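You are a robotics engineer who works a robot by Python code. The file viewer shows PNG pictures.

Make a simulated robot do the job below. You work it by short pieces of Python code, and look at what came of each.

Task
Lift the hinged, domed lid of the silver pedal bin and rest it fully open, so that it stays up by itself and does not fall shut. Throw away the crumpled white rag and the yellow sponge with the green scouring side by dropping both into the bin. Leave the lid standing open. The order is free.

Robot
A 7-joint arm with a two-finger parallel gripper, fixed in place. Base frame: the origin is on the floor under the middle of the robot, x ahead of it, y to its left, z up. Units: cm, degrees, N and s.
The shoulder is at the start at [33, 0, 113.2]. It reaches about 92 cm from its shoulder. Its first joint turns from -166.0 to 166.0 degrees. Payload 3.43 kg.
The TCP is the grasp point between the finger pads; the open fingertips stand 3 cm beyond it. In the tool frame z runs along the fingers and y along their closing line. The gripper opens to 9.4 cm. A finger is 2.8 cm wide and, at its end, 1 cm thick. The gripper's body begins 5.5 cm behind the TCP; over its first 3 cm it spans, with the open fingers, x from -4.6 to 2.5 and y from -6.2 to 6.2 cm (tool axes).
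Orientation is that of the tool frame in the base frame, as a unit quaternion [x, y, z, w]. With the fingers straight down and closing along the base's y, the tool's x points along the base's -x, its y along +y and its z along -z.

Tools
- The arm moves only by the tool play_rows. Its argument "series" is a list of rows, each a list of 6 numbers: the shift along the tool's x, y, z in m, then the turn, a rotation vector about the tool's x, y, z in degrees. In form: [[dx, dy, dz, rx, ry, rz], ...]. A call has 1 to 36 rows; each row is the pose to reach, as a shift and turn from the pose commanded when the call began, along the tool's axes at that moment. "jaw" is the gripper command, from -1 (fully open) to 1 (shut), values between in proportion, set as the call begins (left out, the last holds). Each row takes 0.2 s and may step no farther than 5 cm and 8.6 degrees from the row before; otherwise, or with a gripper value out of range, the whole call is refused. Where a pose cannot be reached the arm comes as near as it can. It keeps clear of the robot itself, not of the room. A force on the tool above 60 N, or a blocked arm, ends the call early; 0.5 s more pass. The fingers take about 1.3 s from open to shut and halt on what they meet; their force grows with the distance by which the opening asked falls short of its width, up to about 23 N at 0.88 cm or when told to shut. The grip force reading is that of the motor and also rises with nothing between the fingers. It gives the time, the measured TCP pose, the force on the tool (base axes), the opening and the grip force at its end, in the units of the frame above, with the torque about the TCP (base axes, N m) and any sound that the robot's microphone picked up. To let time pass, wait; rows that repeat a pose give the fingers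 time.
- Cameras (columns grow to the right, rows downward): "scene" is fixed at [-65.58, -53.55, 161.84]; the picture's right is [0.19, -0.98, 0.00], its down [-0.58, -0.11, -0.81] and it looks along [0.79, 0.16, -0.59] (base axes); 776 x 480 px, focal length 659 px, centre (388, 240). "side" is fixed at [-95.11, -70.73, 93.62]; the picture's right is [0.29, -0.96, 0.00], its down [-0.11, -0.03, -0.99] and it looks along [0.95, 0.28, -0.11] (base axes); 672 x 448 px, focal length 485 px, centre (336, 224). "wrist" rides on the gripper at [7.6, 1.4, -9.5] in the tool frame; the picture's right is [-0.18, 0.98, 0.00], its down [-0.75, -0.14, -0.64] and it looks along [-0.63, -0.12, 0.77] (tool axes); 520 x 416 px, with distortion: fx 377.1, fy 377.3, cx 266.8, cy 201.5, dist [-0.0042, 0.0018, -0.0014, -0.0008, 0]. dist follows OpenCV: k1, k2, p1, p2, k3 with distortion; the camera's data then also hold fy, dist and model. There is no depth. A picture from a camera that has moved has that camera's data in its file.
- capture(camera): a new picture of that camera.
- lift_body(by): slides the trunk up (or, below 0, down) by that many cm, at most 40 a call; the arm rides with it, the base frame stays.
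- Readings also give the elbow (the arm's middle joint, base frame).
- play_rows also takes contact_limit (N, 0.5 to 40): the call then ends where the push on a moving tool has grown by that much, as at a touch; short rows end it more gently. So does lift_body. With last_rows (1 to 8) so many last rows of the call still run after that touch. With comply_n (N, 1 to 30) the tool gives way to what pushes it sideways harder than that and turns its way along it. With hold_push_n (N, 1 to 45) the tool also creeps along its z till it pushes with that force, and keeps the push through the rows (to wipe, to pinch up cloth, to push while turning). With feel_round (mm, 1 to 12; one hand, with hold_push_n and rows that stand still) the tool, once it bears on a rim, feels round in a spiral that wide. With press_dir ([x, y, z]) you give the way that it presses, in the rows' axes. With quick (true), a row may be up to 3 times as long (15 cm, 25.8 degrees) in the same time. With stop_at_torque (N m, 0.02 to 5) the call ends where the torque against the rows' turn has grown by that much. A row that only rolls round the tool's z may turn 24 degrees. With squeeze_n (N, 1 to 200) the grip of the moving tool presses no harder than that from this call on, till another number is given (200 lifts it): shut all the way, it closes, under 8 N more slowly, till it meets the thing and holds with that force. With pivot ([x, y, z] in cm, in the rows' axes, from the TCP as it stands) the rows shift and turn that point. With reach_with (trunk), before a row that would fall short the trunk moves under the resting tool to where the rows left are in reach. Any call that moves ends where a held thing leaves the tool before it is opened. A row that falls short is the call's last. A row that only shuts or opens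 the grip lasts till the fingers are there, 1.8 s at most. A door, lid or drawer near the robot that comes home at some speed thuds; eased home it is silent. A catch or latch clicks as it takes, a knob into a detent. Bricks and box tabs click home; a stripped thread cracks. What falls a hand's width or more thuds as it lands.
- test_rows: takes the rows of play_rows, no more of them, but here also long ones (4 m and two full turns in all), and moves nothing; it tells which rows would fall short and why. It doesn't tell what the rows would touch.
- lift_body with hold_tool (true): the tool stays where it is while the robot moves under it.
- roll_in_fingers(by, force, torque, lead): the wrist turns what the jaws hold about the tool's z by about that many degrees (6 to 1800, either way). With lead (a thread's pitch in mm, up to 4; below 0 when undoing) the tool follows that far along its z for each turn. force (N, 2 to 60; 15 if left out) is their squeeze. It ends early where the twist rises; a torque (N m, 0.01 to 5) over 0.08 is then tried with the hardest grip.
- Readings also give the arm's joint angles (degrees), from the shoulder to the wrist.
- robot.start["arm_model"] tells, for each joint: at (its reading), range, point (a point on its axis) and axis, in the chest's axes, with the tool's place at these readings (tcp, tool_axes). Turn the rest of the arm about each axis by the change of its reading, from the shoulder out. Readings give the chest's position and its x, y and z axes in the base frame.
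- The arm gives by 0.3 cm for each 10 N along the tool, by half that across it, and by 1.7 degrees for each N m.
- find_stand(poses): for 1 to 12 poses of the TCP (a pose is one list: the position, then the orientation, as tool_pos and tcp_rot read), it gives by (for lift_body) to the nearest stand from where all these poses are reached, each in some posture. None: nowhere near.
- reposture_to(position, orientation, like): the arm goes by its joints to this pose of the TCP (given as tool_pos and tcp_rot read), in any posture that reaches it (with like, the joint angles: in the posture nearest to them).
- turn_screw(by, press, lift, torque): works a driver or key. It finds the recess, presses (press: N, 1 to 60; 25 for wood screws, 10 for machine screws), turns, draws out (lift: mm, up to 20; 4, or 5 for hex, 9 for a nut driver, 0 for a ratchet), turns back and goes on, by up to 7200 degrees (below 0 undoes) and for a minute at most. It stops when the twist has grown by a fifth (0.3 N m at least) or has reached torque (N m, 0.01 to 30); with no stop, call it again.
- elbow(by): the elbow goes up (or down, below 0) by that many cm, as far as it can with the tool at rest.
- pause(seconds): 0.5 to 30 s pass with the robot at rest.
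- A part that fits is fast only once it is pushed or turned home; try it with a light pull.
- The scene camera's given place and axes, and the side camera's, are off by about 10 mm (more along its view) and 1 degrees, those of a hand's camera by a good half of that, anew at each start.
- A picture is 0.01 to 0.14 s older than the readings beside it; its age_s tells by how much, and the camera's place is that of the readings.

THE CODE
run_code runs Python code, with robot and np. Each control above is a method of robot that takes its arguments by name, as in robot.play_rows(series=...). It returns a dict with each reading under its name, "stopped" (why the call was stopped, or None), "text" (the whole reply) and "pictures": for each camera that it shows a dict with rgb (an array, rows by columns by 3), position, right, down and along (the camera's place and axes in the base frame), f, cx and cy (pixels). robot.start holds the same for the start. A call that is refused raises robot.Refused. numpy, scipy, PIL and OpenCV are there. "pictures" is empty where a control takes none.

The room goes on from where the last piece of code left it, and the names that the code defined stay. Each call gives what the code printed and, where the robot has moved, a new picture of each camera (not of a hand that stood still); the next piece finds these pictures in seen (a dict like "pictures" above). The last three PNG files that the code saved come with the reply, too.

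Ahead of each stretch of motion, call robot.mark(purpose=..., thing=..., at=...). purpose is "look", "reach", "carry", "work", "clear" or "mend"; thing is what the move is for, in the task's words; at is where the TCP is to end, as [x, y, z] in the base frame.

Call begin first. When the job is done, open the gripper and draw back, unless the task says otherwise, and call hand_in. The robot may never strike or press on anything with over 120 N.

Request:
begin()

```text
The code runs in /workdir/runs/start0.
time: 0.0
tool_pos: [60.81, -24.6, 110.97]
tcp_rot: [0.0, 1.0, 0.001, 0.001]
wrist_force: [0.5, -0.3, 0.0]
wrist_torque: [-0.04, -0.01, 0.03]
gripper_width: 9.38
grasp_force: 0.2
joint angles: [-10.5, 92.7, 62.0, 109.7, -102.9, -115.2, -102.8]
elbow: [70.0, 3.48, 116.54]
trunk travel left (down, up): [-32.7, 28.3]
chest position: [32.94, -0.03, 113.13]
chest axes: [[1.0, 0.0, -0.0002], [0.0, 1.0, 0.0], [0.0002, 0.0, 1.0]]
at 0 s; pictures: scene, wrist, side
```

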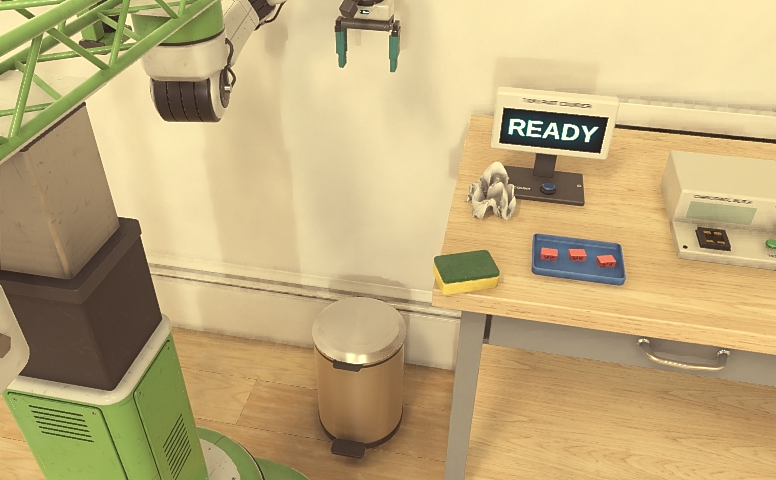

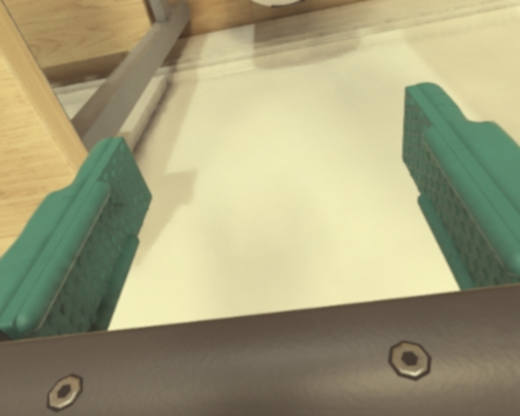

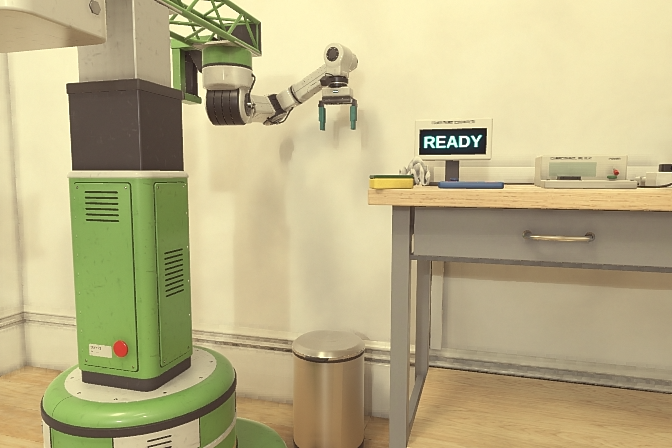

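```python
from PIL import Image
import cv2, json
S=robot.start
print([k for k in S]); print(S['arm_model'])
for k,p in S['pictures'].items():
    print(k,{a:b for a,b in p.items() if a!='rgb'})
def crop(p,box,s,name):
    im=Image.fromarray(p['rgb']).crop(box); im=im.resize((im.width*s,im.height*s),Image.BICUBIC); im.save(name)
P=S['pictures']
crop(P['scene'],(290,280,430,470),6,'a.png')
crop(P['side'],(270,310,390,448),7,'b.png')
crop(P['scene'],(420,140,560,310),6,'c.png')
```

```text
['stopped', 'text', 'time', 'tool_pos', 'tcp_rot', 'wrist_force', 'wrist_torque', 'gripper_width', 'grasp_force', 'joint angles', 'elbow', 'trunk travel left (down, up)', 'chest position', 'chest axes', 'pictures', 'arm_model']
{'at': [-10.48, 92.72, 62.02, 109.67, -102.93, -115.17, -102.76], 'range': [[-164.0, 164.0], [-66.0, 124.0], [-147.0, 147.0], [2.0, 147.0], [-164.0, 164.0], [-115.0, 115.0], [-172.0, 172.0]], 'point': [[-0.03, 0.0, 10.03], [-0.02, 0.0, 0.03], [10.91, 2.02, 0.56], [36.94, 3.47, 3.56], [38.48, -6.28, 8.79], [27.7, -24.6, 18.31], [27.7, -24.6, 11.31]], 'axis': [[0.0002, 0.0, -1.0], [0.1819, -0.9833, 0.0], [0.9822, 0.1817, 0.0477], [0.1268, -0.4537, -0.8821], [-0.2, -0.8827, 0.4252], [-0.9753, 0.2209, -0.0001], [0.0002, 0.0, -1.0]], 'slides': [False, False, False, False, False, False, False], 'tcp': [27.7, -24.6, -2.19], 'tool_axes': [[-1.0, 0.0, -0.0002], [0.0, 1.0, 0.0], [0.0002, 0.0, -1.0]]}
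scene {'position': array([-65.58, -53.55, 161.84]), 'right': array([ 0.1934, -0.9811,  0.    ]), 'down': array([-0.5795, -0.1142, -0.8069]), 'along': array([ 0.7917,  0.1561, -0.5907]), 'f': 659.4, 'cx': 388.0, 'cy': 240.0, 'age_s': 0.096}
wrist {'position': array([ 53.12, -23.1 , 120.38]), 'right': array([1.849e-01, 9.827e-01, 6.000e-04]), 'down': array([ 0.7547, -0.1424,  0.6404]), 'along': array([ 0.6294, -0.118 , -0.768 ]), 'f': 377.1, 'cx': 266.8, 'cy': 201.5, 'fy': 377.3, 'dist': array([-0.0042,  0.0018, -0.0014, -0.0008,  0.    ]), 'model': 'radial', 'age_s': 0.088}
side {'position': array([-95.11, -70.73,  93.62]), 'right': array([ 0.286 , -0.9582,  0.    ]), 'down': array([-0.1073, -0.032 , -0.9937]), 'along': array([ 0.9522,  0.2842, -0.1119]), 'f': 485.1, 'cx': 336.0, 'cy': 224.0, 'age_s': 0.114}
at 0 s; pictures: a.png, b.png, c.png
```

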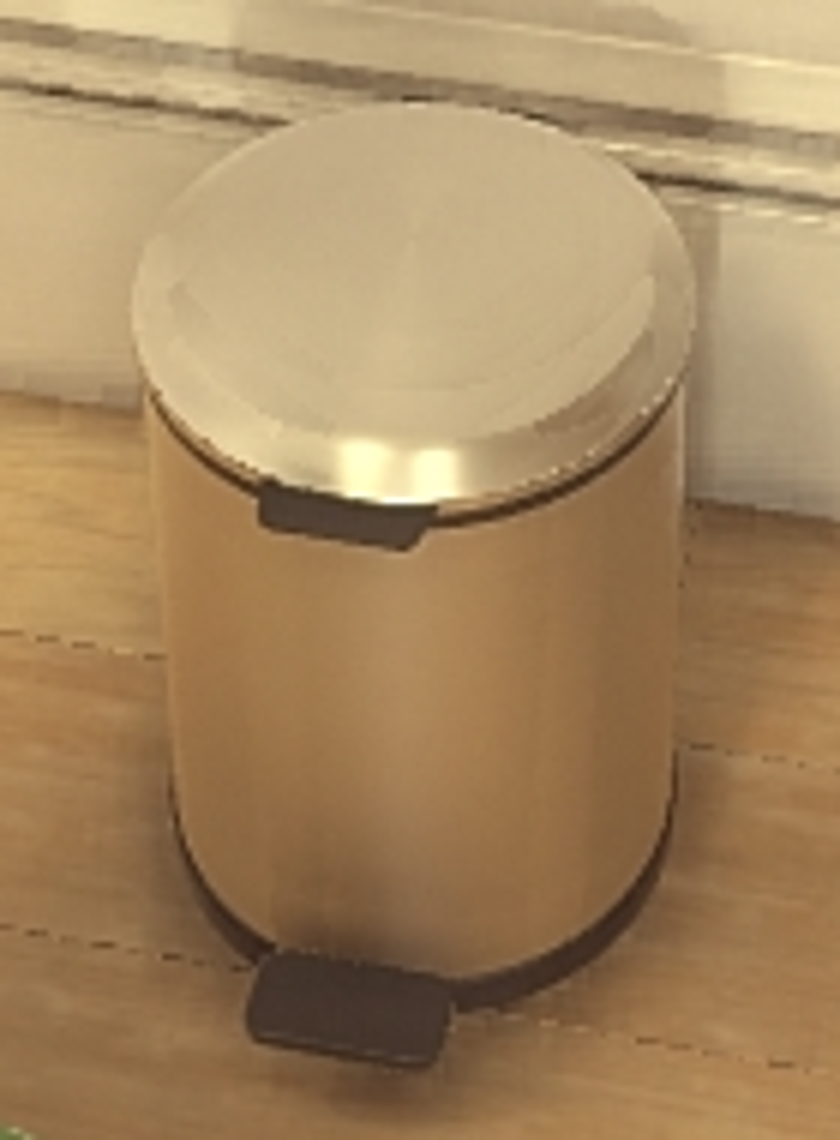

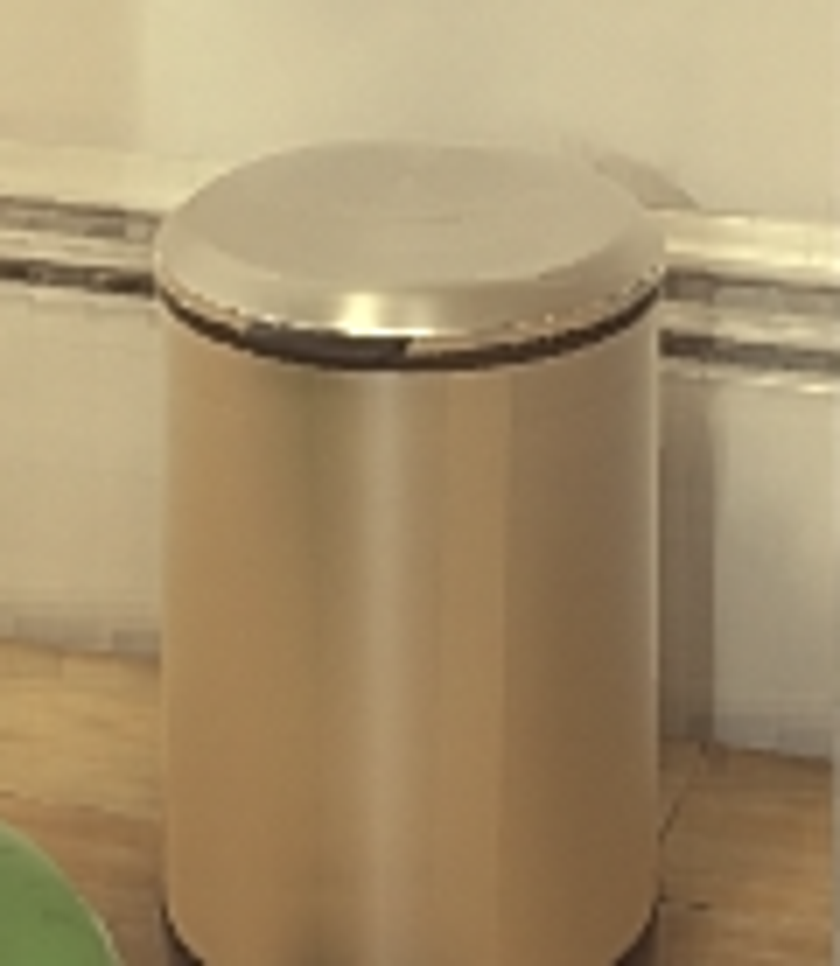

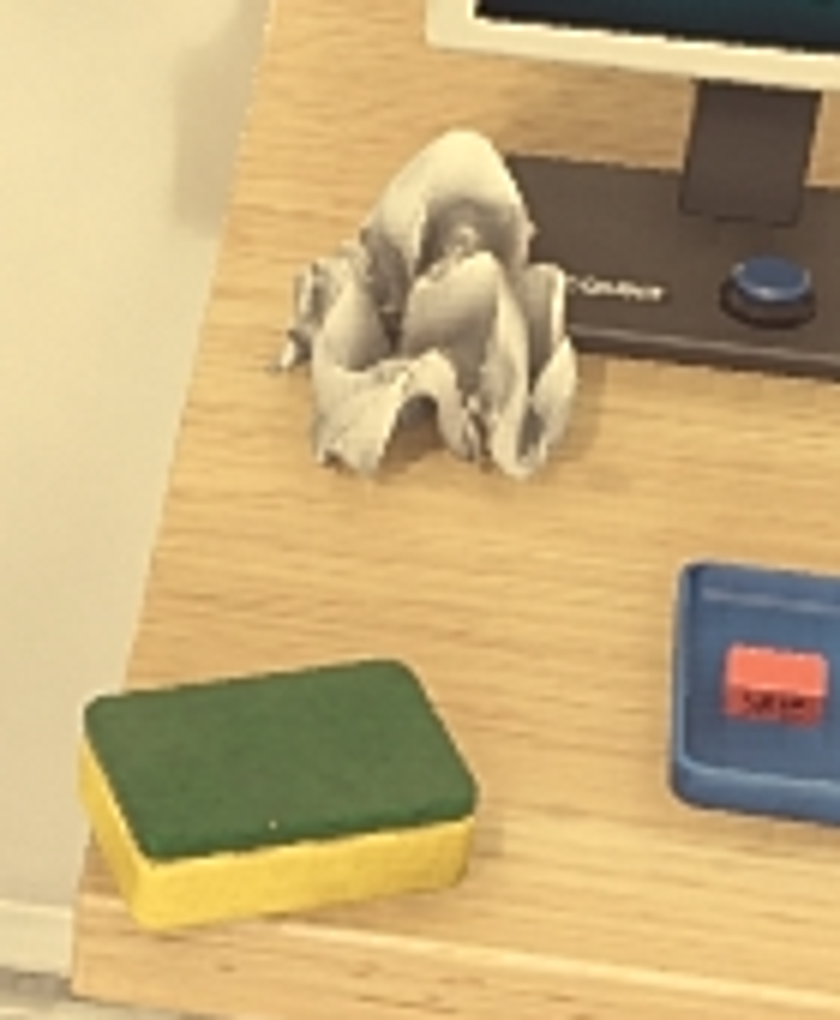

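```python
def ray(p,u,v):
    d=np.array(p['along'])+(u-p['cx'])/p['f']*np.array(p['right'])+(v-p['cy'])/p.get('fy',p['f'])*np.array(p['down'])
    return np.array(p['position'],float),d/np.linalg.norm(d)
def tri(*rays):
    A=np.zeros((3,3));b=np.zeros(3)
    for o,d in rays:
        M=np.eye(3)-np.outer(d,d);A+=M;b+=M@o
    x=np.linalg.solve(A,b)
    return x.round(2),[round(float(np.linalg.norm(np.cross(x-o,d))),2) for o,d in rays]
def proj(p,X):
    d=np.array(X,float)-p['position'];z=d@p['along']
    return np.stack([p['cx']+p['f']*(d@p['right'])/z,p['cy']+p.get('fy',p['f'])*(d@p['down'])/z],-1)
def atz(p,u,v,z):
    o,d=ray(p,u,v);return (o+d*(z-o[2])/d[2]).round(2)
sc,si=P['scene'],P['side']
print('tips',proj(sc,[[60.81,-24.6+5.2,107.97],[60.81,-24.6-5.2,107.97]]),proj(si,[[60.81,-24.6+5.2,107.97],[60.81,-24.6-5.2,107.97]]))
print('tab R',tri(ray(sc,290+412/6,280+548/6),ray(si,270+405/7,310+352/7)))
print('tab L',tri(ray(sc,290+260/6,280+522/6),ray(si,270+240/7,310+340/7)))
print('lid c',tri(ray(sc,290+414/6,280+305/6),ray(si,270+410/7,310+255/7)))
print('pedal',atz(sc,290+340/6,280+1055/6,2))
crop(sc,(310,0,430,90),8,'a.png')
crop(si,(300,30,380,140),8,'b.png')
crop(si,(355,110,515,220),6,'c.png')
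```

```text
tips [[344.45767175  78.17015304]
 [393.55711744  82.00841527]] [[322.20474912 125.95083804]
 [352.4481409  125.14095867]]
tab R (array([ 50.78, -23.54,  31.25]), [0.82, 0.82])
tab L (array([ 51.02, -15.9 ,  30.91]), [0.17, 0.17])
lid c (array([ 66.93, -19.26,  29.73]), [0.28, 0.28])
pedal [ 44.72 -19.85   2.  ]
at 0 s; pictures: a.png, b.png, c.png
```

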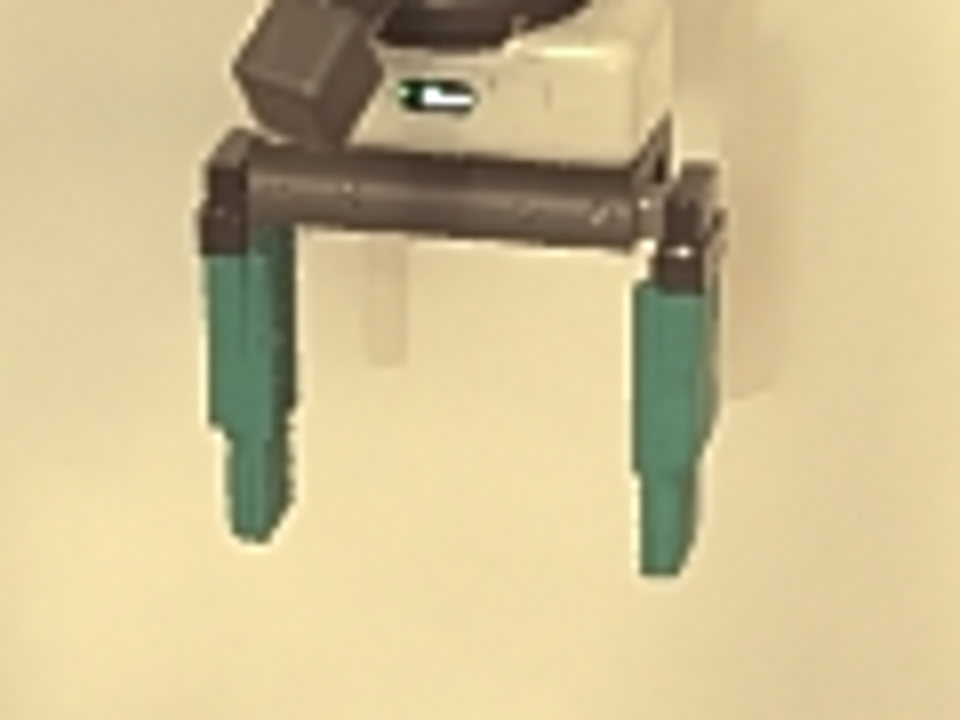

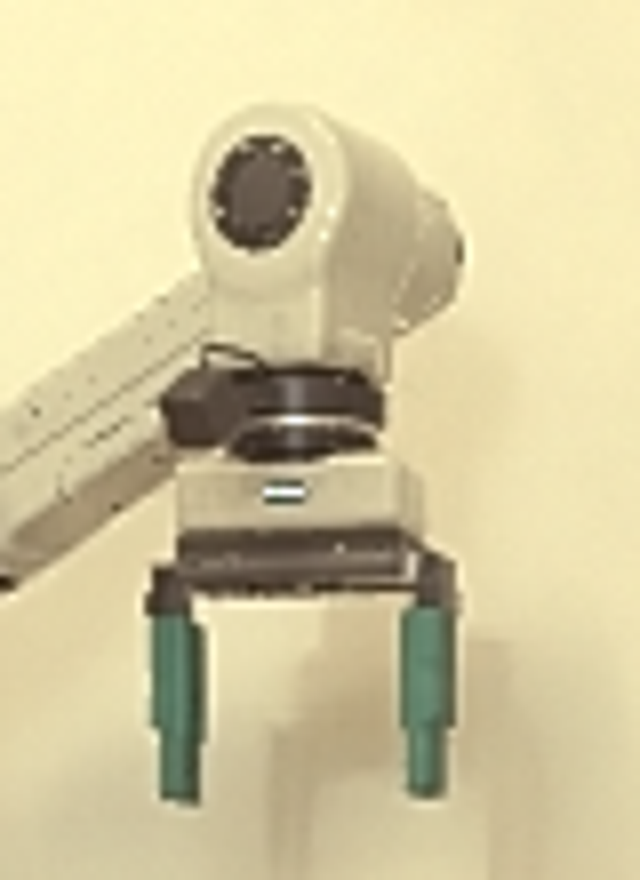

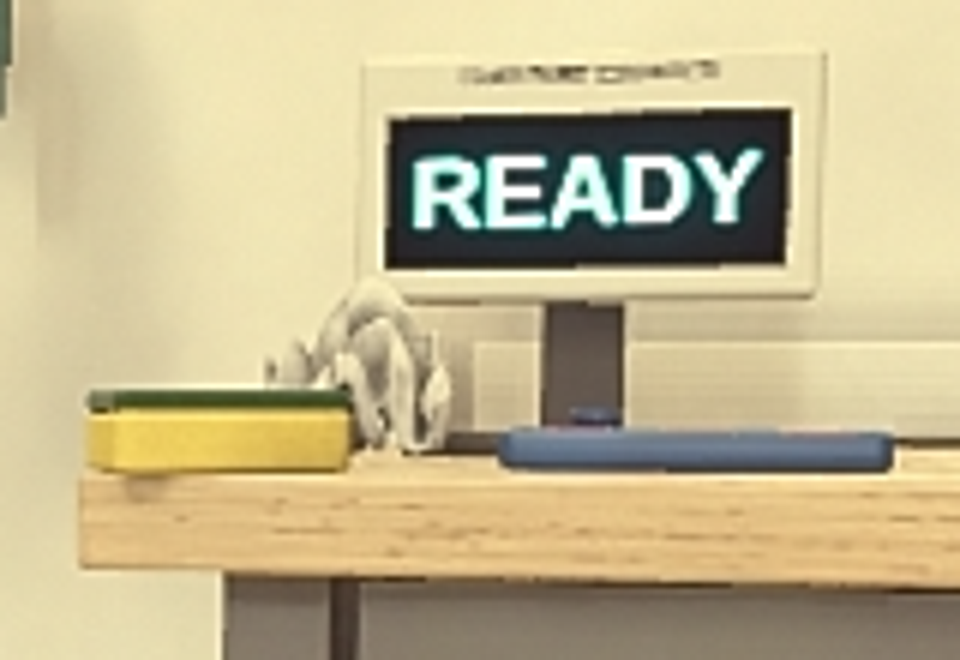

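```python
from scipy.spatial.transform import Rotation as R, Slerp
from scipy.optimize import least_squares
def adj(p,x):
    q=dict(p);r=R.from_rotvec(np.radians(x[:3]))
    for k in('right','down','along'):q[k]=r.apply(p[k])
    q['position']=np.array(p['position'])+x[3:6];return q
known=[([60.81,-19.4,107.97],(341.9,67.3),(322.5,130.2)),([60.81,-29.8,107.97],(392.7,71.4),(353.3,129.6))]
cs=lambda u,v:(420+u/6,140+v/6)
cd=lambda u,v:(355+u/6,110+v/6)
pairs={'tabR':((290+412/6,280+548/6),(270+405/7,310+355/7)),
'tabL':((290+260/6,280+524/6),(270+240/7,310+343/7)),
'tabletop corner':(cs(76,893),cd(80,477)),
'table corner bottom':(cs(73,993),cd(81,567)),
'sponge FL top':(cs(152,858),cd(115,408)),
'sponge FR top':(cs(476,815),cd(350,408)),
'rag top':(cs(462,135),cd(375,280)),
'button':(cs(770,275),cd(595,410)),
'scrTL':((503.5,107.5),cd(390,119)),'scrTR':((607.5,117),cd(792,108)),'scrBL':((499.5,143),cd(385,269)),'scrBR':((600.5,153.5),cd(785,262)),
}
def res(x):
    a,b=adj(sc,x[:6]),adj(si,x[6:12]);r=list(x[:3]/0.6)+list(x[3:6]/0.7)+list(x[6:9]/0.6)+list(x[9:12]/0.7)
    for X,u,v in known:
        r+=list((proj(a,X)-u)/0.6)+list((proj(b,X)-v)/0.6)
    for i,(k,(u,v)) in enumerate(pairs.items()):
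        X=x[12+3*i:15+3*i];r+=list((proj(a,X)-u)/0.7)+list((proj(b,X)-v)/0.7)
    return np.array(r)
x0=np.concatenate([np.zeros(12)]+[tri(ray(sc,*u),ray(si,*v))[0] for u,v in pairs.values()])
s=least_squares(res,x0);print(s.x[:12].round(2),s.cost)
for i,k in enumerate(pairs):print(k,s.x[12+3*i:15+3*i].round(1))
SC,SI=adj(sc,s.x[:6]),adj(si,s.x[6:12])
print('lid c',tri(ray(SC,290+414/6,280+305/6),ray(SI,270+410/7,310+255/7)))
print('base c',atz(SC,290+423/6,280+810/6,0.5), 'floor wall',atz(SC,290+20/6,280+395/6,0),atz(SC,290+820/6,280+518/6,0))
```

```text
[-0.43  0.57 -0.1   0.81  0.4  -0.97  0.45 -0.26  0.1  -0.66 -0.28  0.29] 12.51561531471781
tabR [ 45.1 -25.1  34.7]
tabL [ 45.  -18.1  34.6]
tabletop corner [ 16.7 -45.1  89.9]
table corner bottom [ 16.6 -45.2  86.3]
sponge FL top [ 15.3 -47.1  92.6]
sponge FR top [ 18.9 -55.5  92.5]
rag top [ 45.2 -52.9  98.3]
button [ 49.  -63.3  92.1]
scrTL [ 51.9 -52.9 106.4]
scrTR [ 51.9 -71.9 106.3]
scrBL [ 51.5 -52.9  99.1]
scrBR [ 51.2 -71.9  99.1]
lid c (array([ 59.79, -21.35,  33.84]), [0.15, 0.15])
base c [ 58.05 -21.65   0.5 ] floor wall [81.83  6.89  0.  ] [ 81.58 -38.22   0.  ]
at 0 s; pictures: none, as the robot has not moved
```

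```python
crop(P['wrist'],(200,0,380,90),6,'a.png')
w=P['wrist']
print('back edge',atz(w,277,6,34.5),'wall foot',atz(w,230,28,0),atz(w,340,8,0))
def Rlid(a):
    a=np.radians(a);z=np.array([np.cos(a),0,-np.sin(a)]);y=np.array([np.sin(a),0,np.cos(a)])
    return R.from_matrix(np.stack([np.cross(y,z),y,z],1))
def Rdown(yaw): return R.from_euler('z',yaw,degrees=True)*R.from_quat([0,1,0,0])
def pose(p,r): return list(map(float,p))+list(map(float,r.as_quat()))
def rows_from(cur,poses):
    p0,r0=cur
    return [list(map(float,r0.inv().apply(np.array(p)-p0)/100))+list(map(float,(r0.inv()*r).as_rotvec(degrees=True))) for p,r in poses]
cmd=(np.array(S['tool_pos']),R.from_quat(S['tcp_rot']))
for a in (20,30,40,50):
    ps=[pose([42,-21.5,37],Rlid(a))]
    print(a,robot.find_stand(poses=ps)['text'])
    print(robot.test_rows(series=rows_from(cmd,[([42,-21.5,37],Rlid(a))]))['text'])
ps=[pose([42,-21.5,36],Rlid(35)),pose([76,-21.5,61],Rlid(70)),pose([20,-49.5,93],Rdown(-67)),pose([20,-49.5,104],Rdown(-67)),pose([42,-53,93],Rdown(0)),pose([42,-53,110],Rdown(0)),pose([57,-21.5,50],Rdown(0))]
print(robot.find_stand(poses=ps)['text'])
crop(si,(20,320,320,448),4,'b.png')
print('base',atz(SC,305,478,3),atz(SC,262,470,30),atz(SI,238,385,30),atz(SI,285,440,5))
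```

```text
back edge [ 72.12 -24.48  34.5 ] wall foot [ 83.06 -39.91   0.  ] [83.67 -7.09  0.  ]
20 by: -20.0
would fall short: row 1 (row 1: the arm is stretched; short by 2.2 cm and 3.0 degrees; the last pose is in reach with the trunk moved by -10.0 cm; with reach_with the robot looks for a place from which the rows are in reach)
30 by: -20.0
every row is in reach
40 by: -10.0
every row is in reach
50 by: -10.0
every row is in reach
by: -10.0
base [ 32.85 -12.18   3.  ] [16.21 -9.09 30.  ] [30.85 -1.51 30.  ] [46.54 -9.86  5.  ]
at 0 s; pictures: scene, wrist, side, a.png, b.png
```

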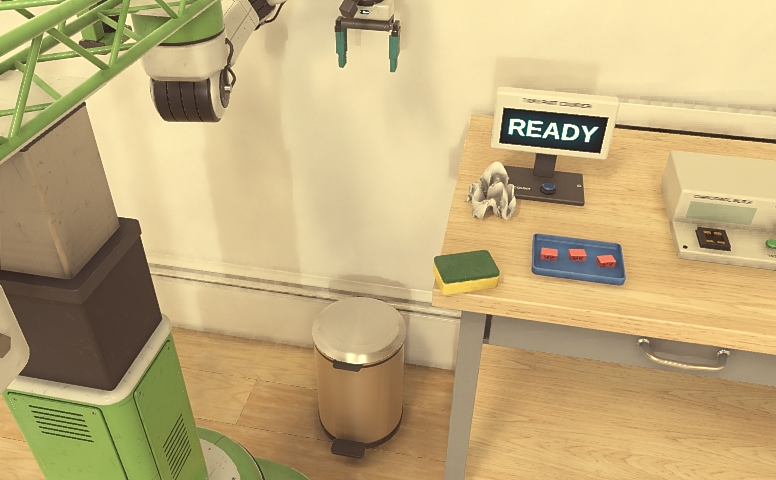

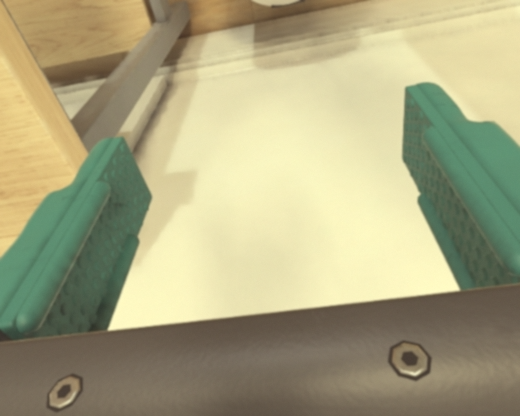

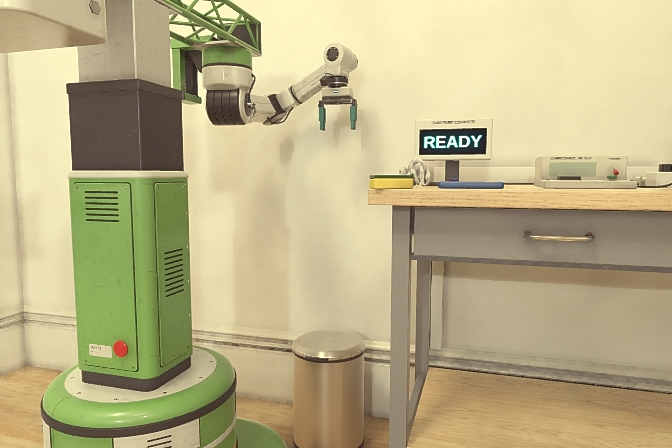

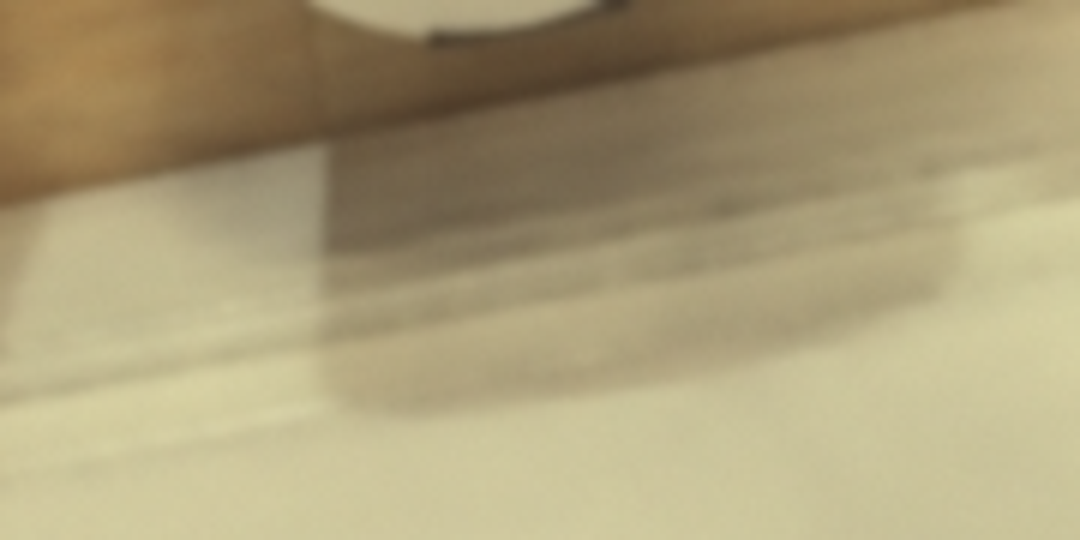

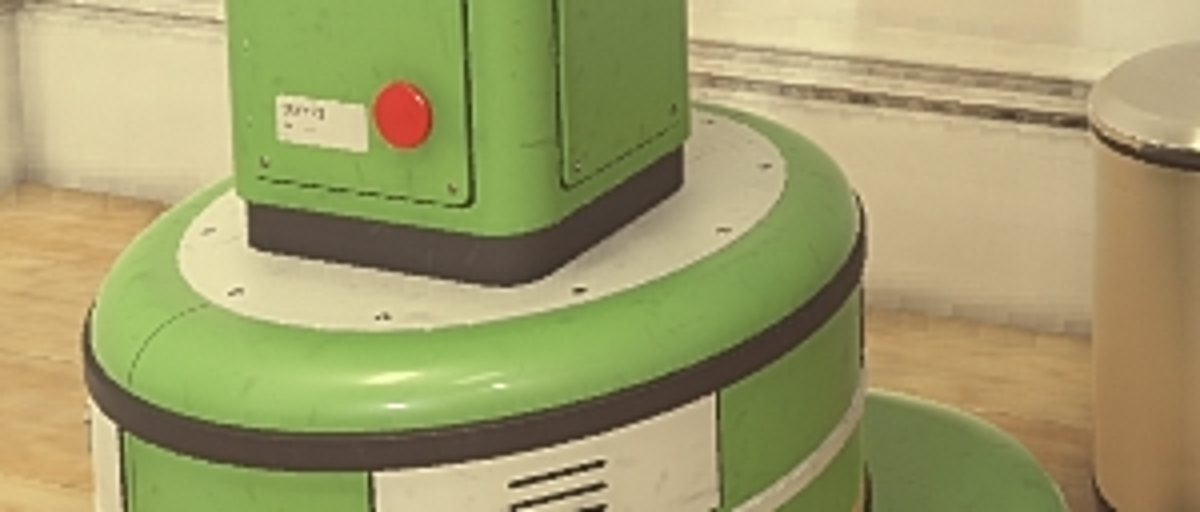

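```python
from scipy.interpolate import CubicSpline
def brief(r):
    print({k:r.get(k) for k in('stopped','time','tool_pos','tcp_rot','wrist_force','gripper_width','grasp_force','joint angles','elbow','trunk travel left (down, up)')})
    for l in r['text'].split('\n'):
        if 'sound' in l.lower() or 'heard' in l.lower(): print(l)
def path(start,wps,step=3.5,astep=6.0,nmin=3):
    ps=np.array([start[0]]+[w[0] for w in wps],float);rs=R.concatenate([start[1]]+[w[1] for w in wps])
    d=[max(np.linalg.norm(ps[i+1]-ps[i])/step,np.degrees((rs[i].inv()*rs[i+1]).magnitude())/astep,1e-3) for i in range(len(wps))]
    t=np.concatenate([[0],np.cumsum(d)])
    sp=CubicSpline(t,ps,bc_type='natural');sl=Slerp(t,rs)
    n=max(nmin,int(np.ceil(t[-1]))+2)
    v=np.minimum(1,np.minimum(np.arange(1,n+1),np.arange(n,0,-1))/3.0)
    u=np.clip(np.cumsum(v)/v.sum()*t[-1],0,t[-1])
    return [(sp(x),sl(x)) for x in u]
def play(poses,**kw):
    global cmd,last
    r=robot.play_rows(series=rows_from(cmd,poses),**kw);last=r
    cmd=(np.array(poses[-1][0],float),poses[-1][1]) if not r['stopped'] else (np.array(r['tool_pos']),R.from_quat(r['tcp_rot']))
    brief(r);return r
tgt=[37.5,-21.5,45.0]
robot.mark(purpose='reach',thing='lid of the pedal bin',at=tgt)
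r=robot.lift_body(by=-10);brief(r)
cmd=(np.array(r['tool_pos']),R.from_quat(r['tcp_rot']))
pp=path(cmd,[([52,-23,74],Slerp([0,1],R.concatenate([cmd[1],Rlid(34)]))(0.5)),(tgt,Rlid(34))])
t=robot.test_rows(series=rows_from(cmd,pp))['text'];print(len(pp),t)
if t.startswith('every row'): r=play(pp,jaw=-0.25)
```

```text
{'stopped': None, 'time': 1.8, 'tool_pos': [60.76, -24.63, 100.99], 'tcp_rot': [0.0, 1.0, 0.001, 0.001], 'wrist_force': [-0.7, -0.1, -0.3], 'gripper_width': 9.38, 'grasp_force': 0.1, 'joint angles': [-10.5, 92.5, 62.0, 109.8, -102.8, -115.3, -102.8], 'elbow': [70.03, 3.59, 106.95], 'trunk travel left (down, up)': [-22.7, 38.3]}
20 every row is in reach
{'stopped': None, 'time': 6.1, 'tool_pos': [37.33, -21.59, 44.98], 'tcp_rot': [0.625, 0.624, 0.332, 0.331], 'wrist_force': [-0.3, -0.5, 0.6], 'gripper_width': 5.9, 'grasp_force': 0.0, 'joint angles': [63.0, 54.7, 138.4, 86.5, -47.7, -105.8, -92.2], 'elbow': [43.66, -26.84, 79.56], 'trunk travel left (down, up)': [-22.7, 38.3]}
at 6 s; pictures: scene, wrist, side
```

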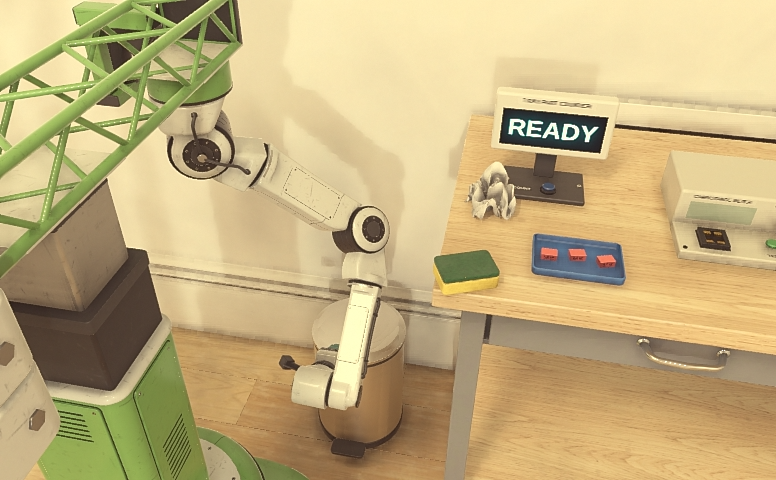

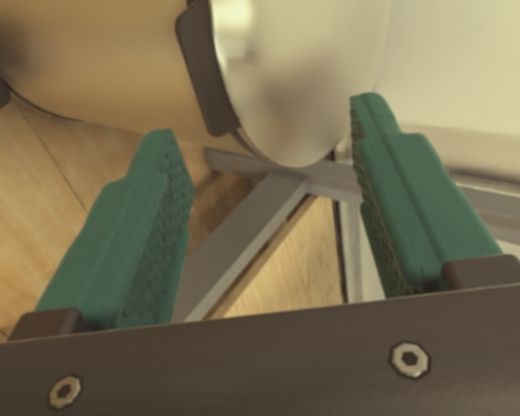

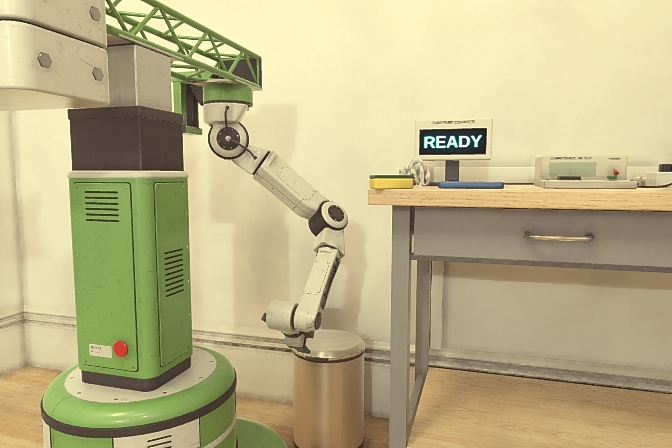

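```python
W1=seen['wrist'];P1=dict(seen);r1=last
crop(W1,(140,0,400,200),5,'a.png')
def tipproj(w,r):
    p=np.array(r['tool_pos']);q=R.from_quat(r['tcp_rot']);h=r['gripper_width']/2
    return proj(w,[p+q.apply([x,y,3]) for y in(-h,h) for x in(0.7,0,-0.7)]).round(1)
print(tipproj(W1,r1));print(tipproj(P['wrist'],S))
print('tabR',tri(ray(W1,213,136),ray(SC,*pairs['tabR'][0]),ray(SI,*pairs['tabR'][1])))
print('tabL',tri(ray(W1,176,20),ray(SC,*pairs['tabL'][0]),ray(SI,*pairs['tabL'][1])))
for z in (33,34,35):print(z,atz(W1,213,136,z),atz(W1,176,20,z),atz(W1,239,125,z+.5))
crop(seen['side'],(255,290,385,380),8,'b.png')
```

```text
[[186.3 145.8]
 [192.  160.9]
 [197.3 175.1]
 [341.8 120. ]
 [342.9 136.6]
 [343.9 152.3]]
[[143.7 155.4]
 [150.5 169.9]
 [156.9 183.7]
 [390.  114.7]
 [389.6 131.7]
 [389.3 147.7]]
tabR (array([ 44.82, -25.33,  34.9 ]), [0.07, 0.41, 0.37])
tabL (array([ 44.67, -18.2 ,  34.89]), [0.17, 0.21, 0.37])
33 [ 46.43 -26.68  33.  ] [ 46.42 -18.85  33.  ] [ 48.77 -27.03  33.5 ]
34 [ 45.56 -25.99  34.  ] [ 45.55 -18.59  34.  ] [ 47.75 -26.3   34.5 ]
35 [ 44.69 -25.31  35.  ] [ 44.68 -18.33  35.  ] [ 46.72 -25.58  35.5 ]
at 6 s; pictures: a.png, b.png
```

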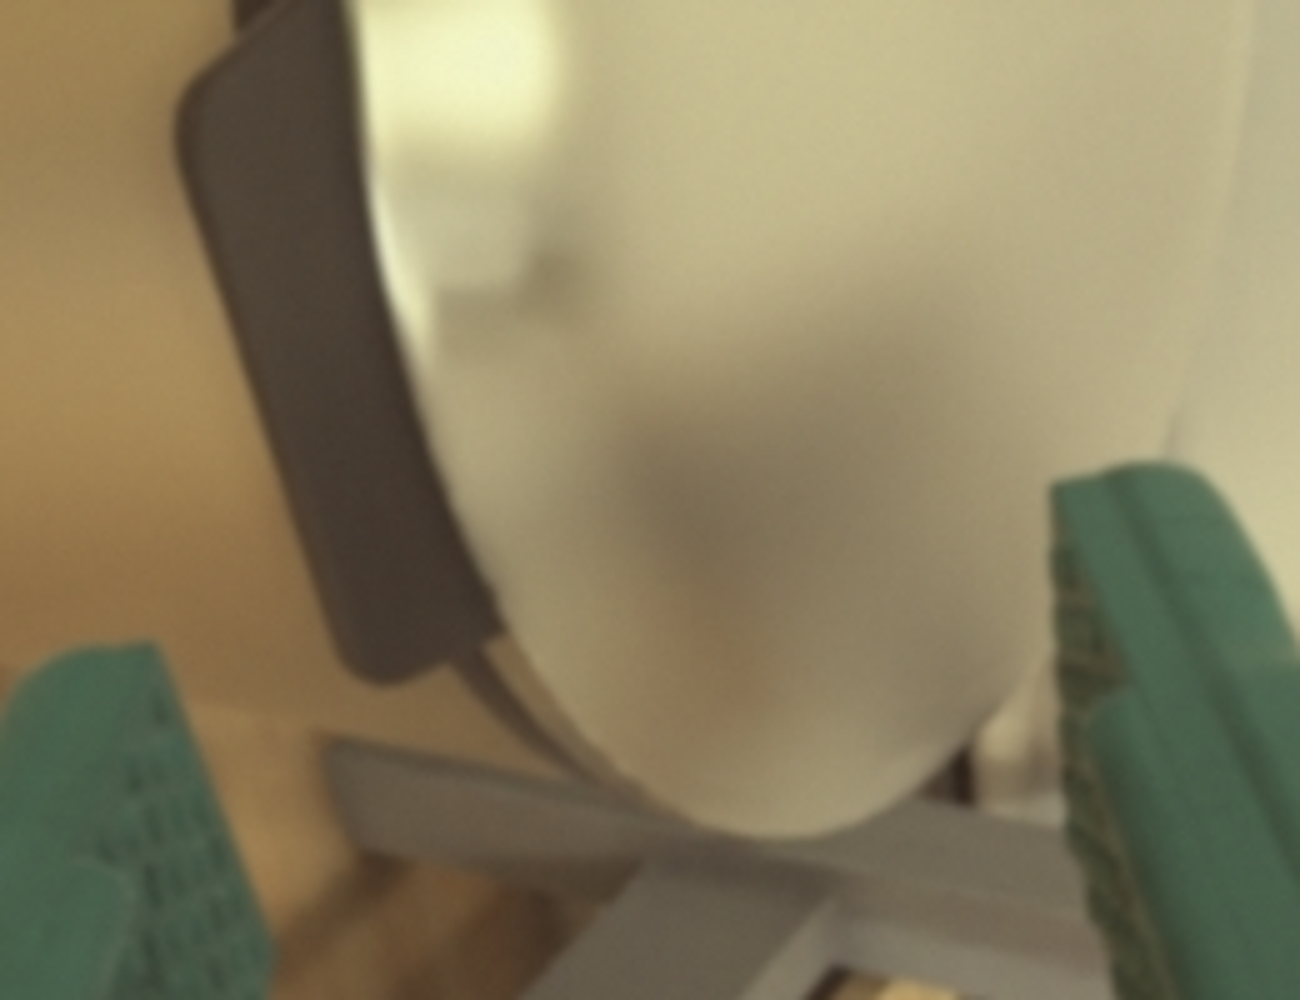

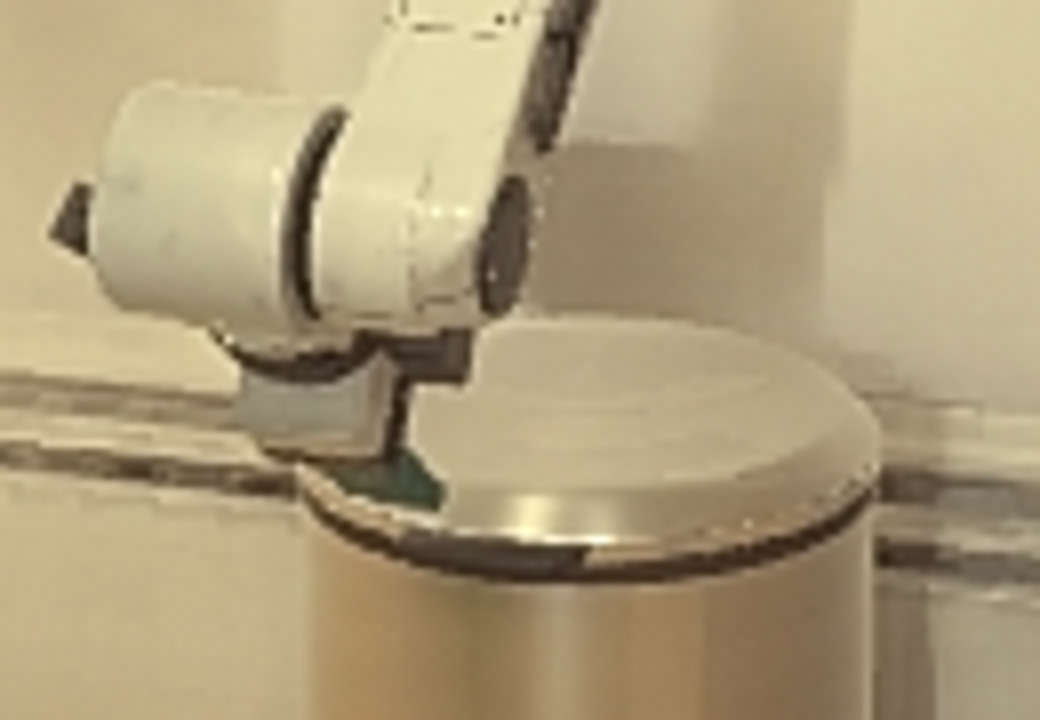

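```python
def grid(p,box,s,name=None,st=10):
    im=np.array(Image.fromarray(p['rgb']).crop(box).resize(((box[2]-box[0])*s,(box[3]-box[1])*s),Image.BICUBIC))
    im=np.clip(255*(im/255.)**0.7,0,255).astype(np.uint8)
    if name: Image.fromarray(im).save(name)
    return im
W0=P['wrist']
Image.fromarray(np.hstack([grid(W0,(80,120,170,260),7),grid(W0,(385,70,475,210),7)])).save('a.png')
Image.fromarray(np.hstack([grid(W1,(125,115,215,255),7),grid(W1,(330,80,420,220),7)])).save('b.png')
```

```text
at 6 s; pictures: a.png, b.png
```

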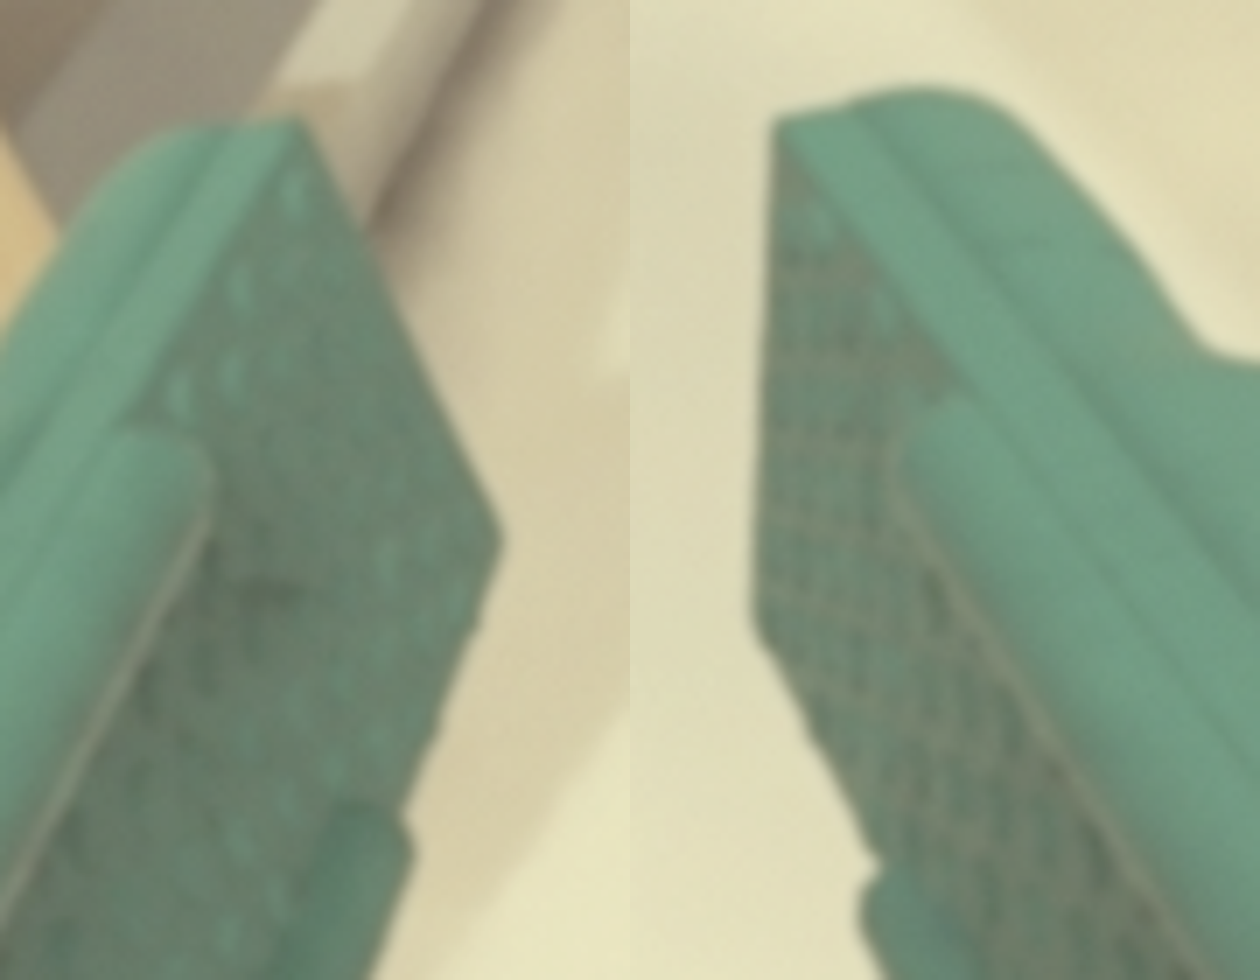

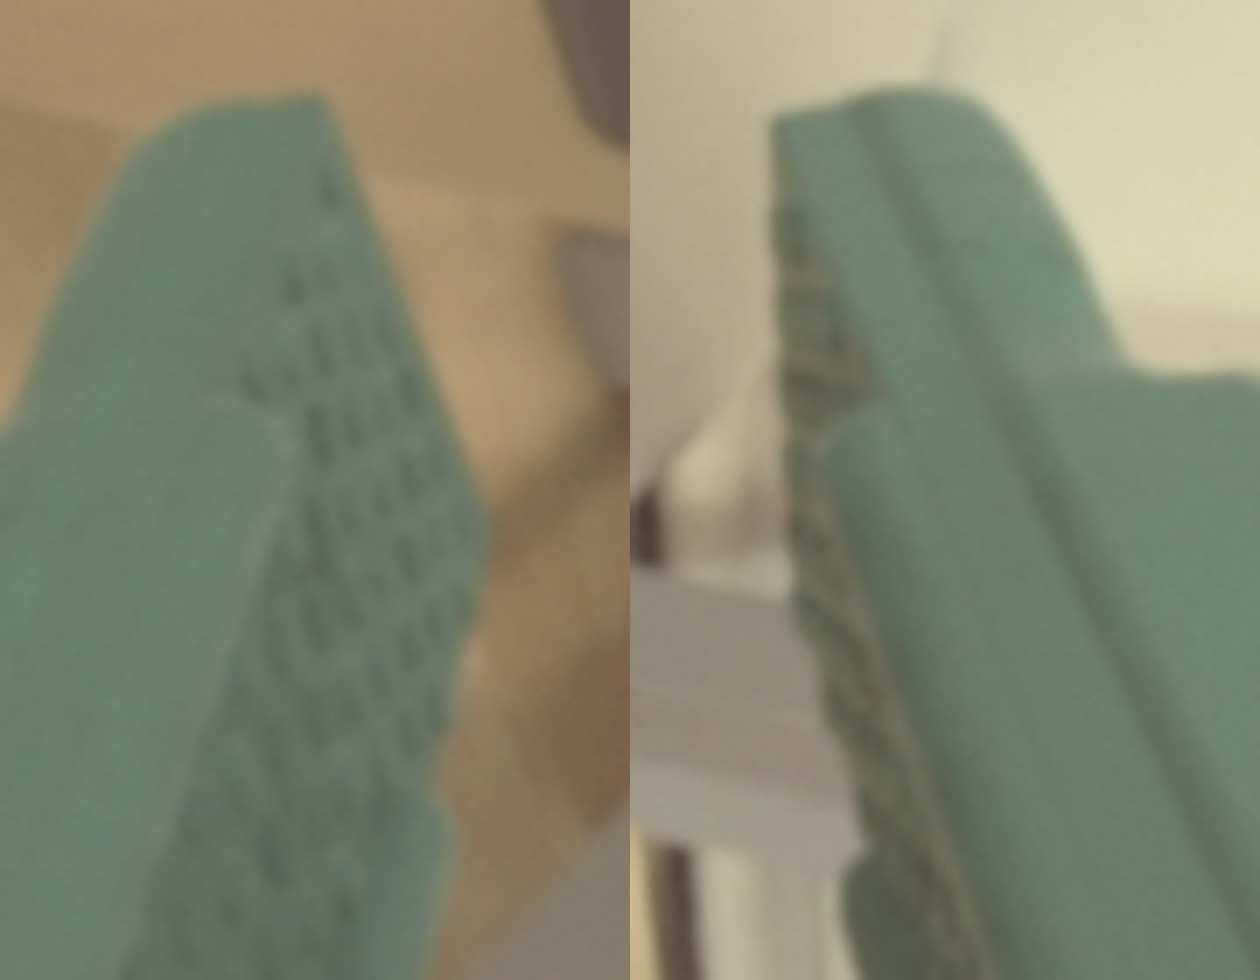

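```python
def adjw(w,r,x):
    q=R.from_quat(r['tcp_rot']);return adj(w,np.concatenate([q.apply(x[:3]),q.apply(x[3:6])]))
fing=[(W0,S,[((1,-1),(80+300/7,120+117/7)),((-1,-1),(80+507/7,120+535/7)),((1,1),(385+(775-630)/7,70+117/7)),((-1,1),(385+(750-630)/7,70+620/7))]),
      (W1,r1,[((1,-1),(125+324/7,115+90/7)),((-1,-1),(125+492/7,115+520/7)),((1,1),(330+(770-630)/7,80+117/7)),((-1,1),(330+(795-630)/7,80+605/7))])]
lidS=[(290+u/6,280+v/6) for u,v in[(132,310),(145,375),(200,440),(480,497),(580,462),(660,400),(697,310),(680,235),(150,230)]]
lidD=[(270+u/7,310+v/7) for u,v in[(153,250),(667,255),(200,305),(480,332),(600,305)]]
lidW=[(140+u/5,v/5) for u,v in[(352,20),(366,180),(400,350),(450,500),(510,630),(600,755),(700,822),(790,838),(880,812)]]
baseS=[(290+u/6,280+v/6) for u,v in[(172,850),(205,920),(245,965),(480,1012),(560,985),(630,925),(672,840)]]
def circ(p,pts,c,rad,sg):
    t=np.linspace(0,2*np.pi,1441);C=proj(p,np.array(c)+rad*np.stack([np.cos(t),np.sin(t),0*t],1));out=[]
    for u in pts:
        i=np.argmin(np.linalg.norm(C[:-1]-u,axis=1));d=C[i+1]-C[i];d/=np.linalg.norm(d);e=np.array(u)-C[i];out.append((d[0]*e[1]-d[1]*e[0])/sg)
    return out
N=len(pairs)
def res2(x):
    r=list(res(x[:12+3*N]));y=x[12+3*N:];a,b=adj(sc,x[:6]),adj(si,x[6:12])
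    r+=list(y[:3]/0.35)+list(y[3:6]/0.6)+[(y[6]-1.35)/0.1,y[7]/0.1]
    for w,rr,cs_ in fing:
        ww=adjw(w,rr,y);p=np.array(rr['tool_pos']);q=R.from_quat(rr['tcp_rot']);h=rr['gripper_width']/2+y[7]
        for (sx,sy),u in cs_: r+=list((proj(ww,p+q.apply([sx*y[6],sy*h,3]))-u)/0.8)
    w0,w1=adjw(W0,S,y),adjw(W1,r1,y)
    r+=list((proj(w1,x[12:15])-(212,138))/2)+list((proj(w1,x[15:18])-(174,21))/2)
    c=y[8:11];rad=y[11]
    r+=circ(a,lidS,c,rad,0.7)+circ(b,lidD,c,rad,0.7)+circ(w1,lidW,c,rad,1.0)+circ(w0,[(200+312/6,0.3),(200+370/6,30/6),(200+425/6,41/6),(200+590/6,0.5)],c,rad,1)
    r+=circ(a,baseS,[c[0],c[1],0],y[12],1.0)+[(y[12]-rad)/0.4]
    for p_,u in[(a,(290+20/6,280+395/6)),(a,(290+820/6,280+518/6)),(w0,(200+50/6,200/6)),(w0,(200+800/6,42/6))]:
        o,d=ray(p_,*u);r.append(((o-d*o[2]/d[2])[0]-y[13])/0.5)
    return np.array(r)
s2=least_squares(res2,np.concatenate([s.x,np.zeros(6),[1.35,0,59.3,-21.6,35.2,12.7,12.5,83]]),loss='soft_l1')
y=s2.x[12+3*N:];print(s2.cost,s2.x[:12].round(2),y.round(2))
for i,k in enumerate(pairs):print(k,s2.x[12+3*i:15+3*i].round(1))
print(s2.fun.round(1))
```

```text
25.984140429788344 [-0.83  0.28 -0.02  0.42  0.59 -1.38 -0.03 -0.51  0.03 -0.11 -0.13  0.12] [-1.600e-01  5.600e-01  1.000e-02 -8.800e-01 -1.900e-01  1.010e+00
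  1.340e+00  3.000e-02  5.931e+01 -2.221e+01  3.536e+01  1.267e+01
  1.270e+01  8.237e+01]
tabR [ 44.8 -25.6  35.1]
tabL [ 44.7 -18.8  35. ]
tabletop corner [ 16.5 -45.3  90. ]
table corner bottom [ 16.3 -45.4  86.5]
sponge FL top [ 15.1 -47.3  92.7]
sponge FR top [ 18.7 -55.6  92.7]
rag top [ 45.  -53.   98.5]
button [ 48.7 -63.4  92.5]
scrTL [ 51.6 -52.9 106.7]
scrTR [ 51.6 -71.9 106.8]
scrBL [ 51.2 -52.9  99.3]
scrBR [ 50.9 -72.   99.5]
[-1.4  0.5 -0.   0.6  0.8 -2.  -0.  -0.9  0.  -0.2 -0.2  0.2  1.4 -0.5
 -0.3  0.6 -0.5  0.1 -1.3  0.4  0.4  0.2 -4.   0.7 -0.7  0.5  0.7 -0.
  0.4 -0.  -0.5  0.1  0.3 -0.  -0.5  0.1 -0.6  0.1  1.2 -0.1 -0.1  0.
  0.2 -0.   0.4 -0.  -0.6  0.1 -0.3  0.   0.5 -0.1 -0.   0.   0.  -0.
 -0.1  0.   0.1 -0.  -0.3  0.   0.5 -0.1 -0.6  0.   1.1 -0.2 -0.5  1.6
  0.  -1.5 -0.3  1.7 -0.1  0.3  0.2  1.2 -0.2  1.6 -0.4  2.4  0.   1.4
 -0.  -1.9  0.  -0.6  0.2 -2.   0.1 -2.4  0.6  0.   0.2 -0.  -0.5  0.2
  0.1 -0.2 -0.4  0.1  0.1 -0.2  0.6  0.   0.1  1.6  0.4  0.1 -0.9  0.1
  0.4 -0.1  0.   0.2 -0.3 -0.1  0.3 -0.6  0.6  0.8 -1.2  0.  -0.2  0.3
  0.1  0.3 -0.2 -0.2  0.1 -0.5 -0.3  0.7  0.2]
at 6 s; pictures: none, as the robot has not moved
```

```python
SC,SI=adj(sc,s2.x[:6]),adj(si,s2.x[6:12]);WX=y[:6].copy()
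YB=-22.2
def tcpL(L,a,w):
    c,s_=np.cos(np.radians(a)),np.sin(np.radians(a))
    return (np.array([L[0]-3*c+w/2*s_,YB,L[1]+3*s_+w/2*c]),Rlid(a))
wp=[tcpL((41.0,35.6),32,5.9),tcpL((43.3,33.5),30.5,5.9),tcpL((46.0,33.1),30,5.9)]
pp=path(cmd,wp,step=1.5)
robot.mark(purpose='reach',thing='lid of the pedal bin',at=list(wp[-1][0]))
t=robot.test_rows(series=rows_from(cmd,pp))['text'];print(len(pp),t,wp[-1][0])
if t.startswith('every row'): r=play(pp)
```

```text
10 every row is in reach [ 44.87692379 -22.2         37.15477494]
{'stopped': None, 'time': 8.5, 'tool_pos': [44.9, -22.32, 37.13], 'tcp_rot': [0.611, 0.615, 0.353, 0.353], 'wrist_force': [-0.5, -0.3, 0.5], 'gripper_width': 5.9, 'grasp_force': 0.1, 'joint angles': [60.4, 48.2, 143.9, 67.0, -41.6, -95.0, -85.0], 'elbow': [43.69, -23.11, 75.97], 'trunk travel left (down, up)': [-22.7, 38.3]}
at 9 s; pictures: scene, wrist, side
```

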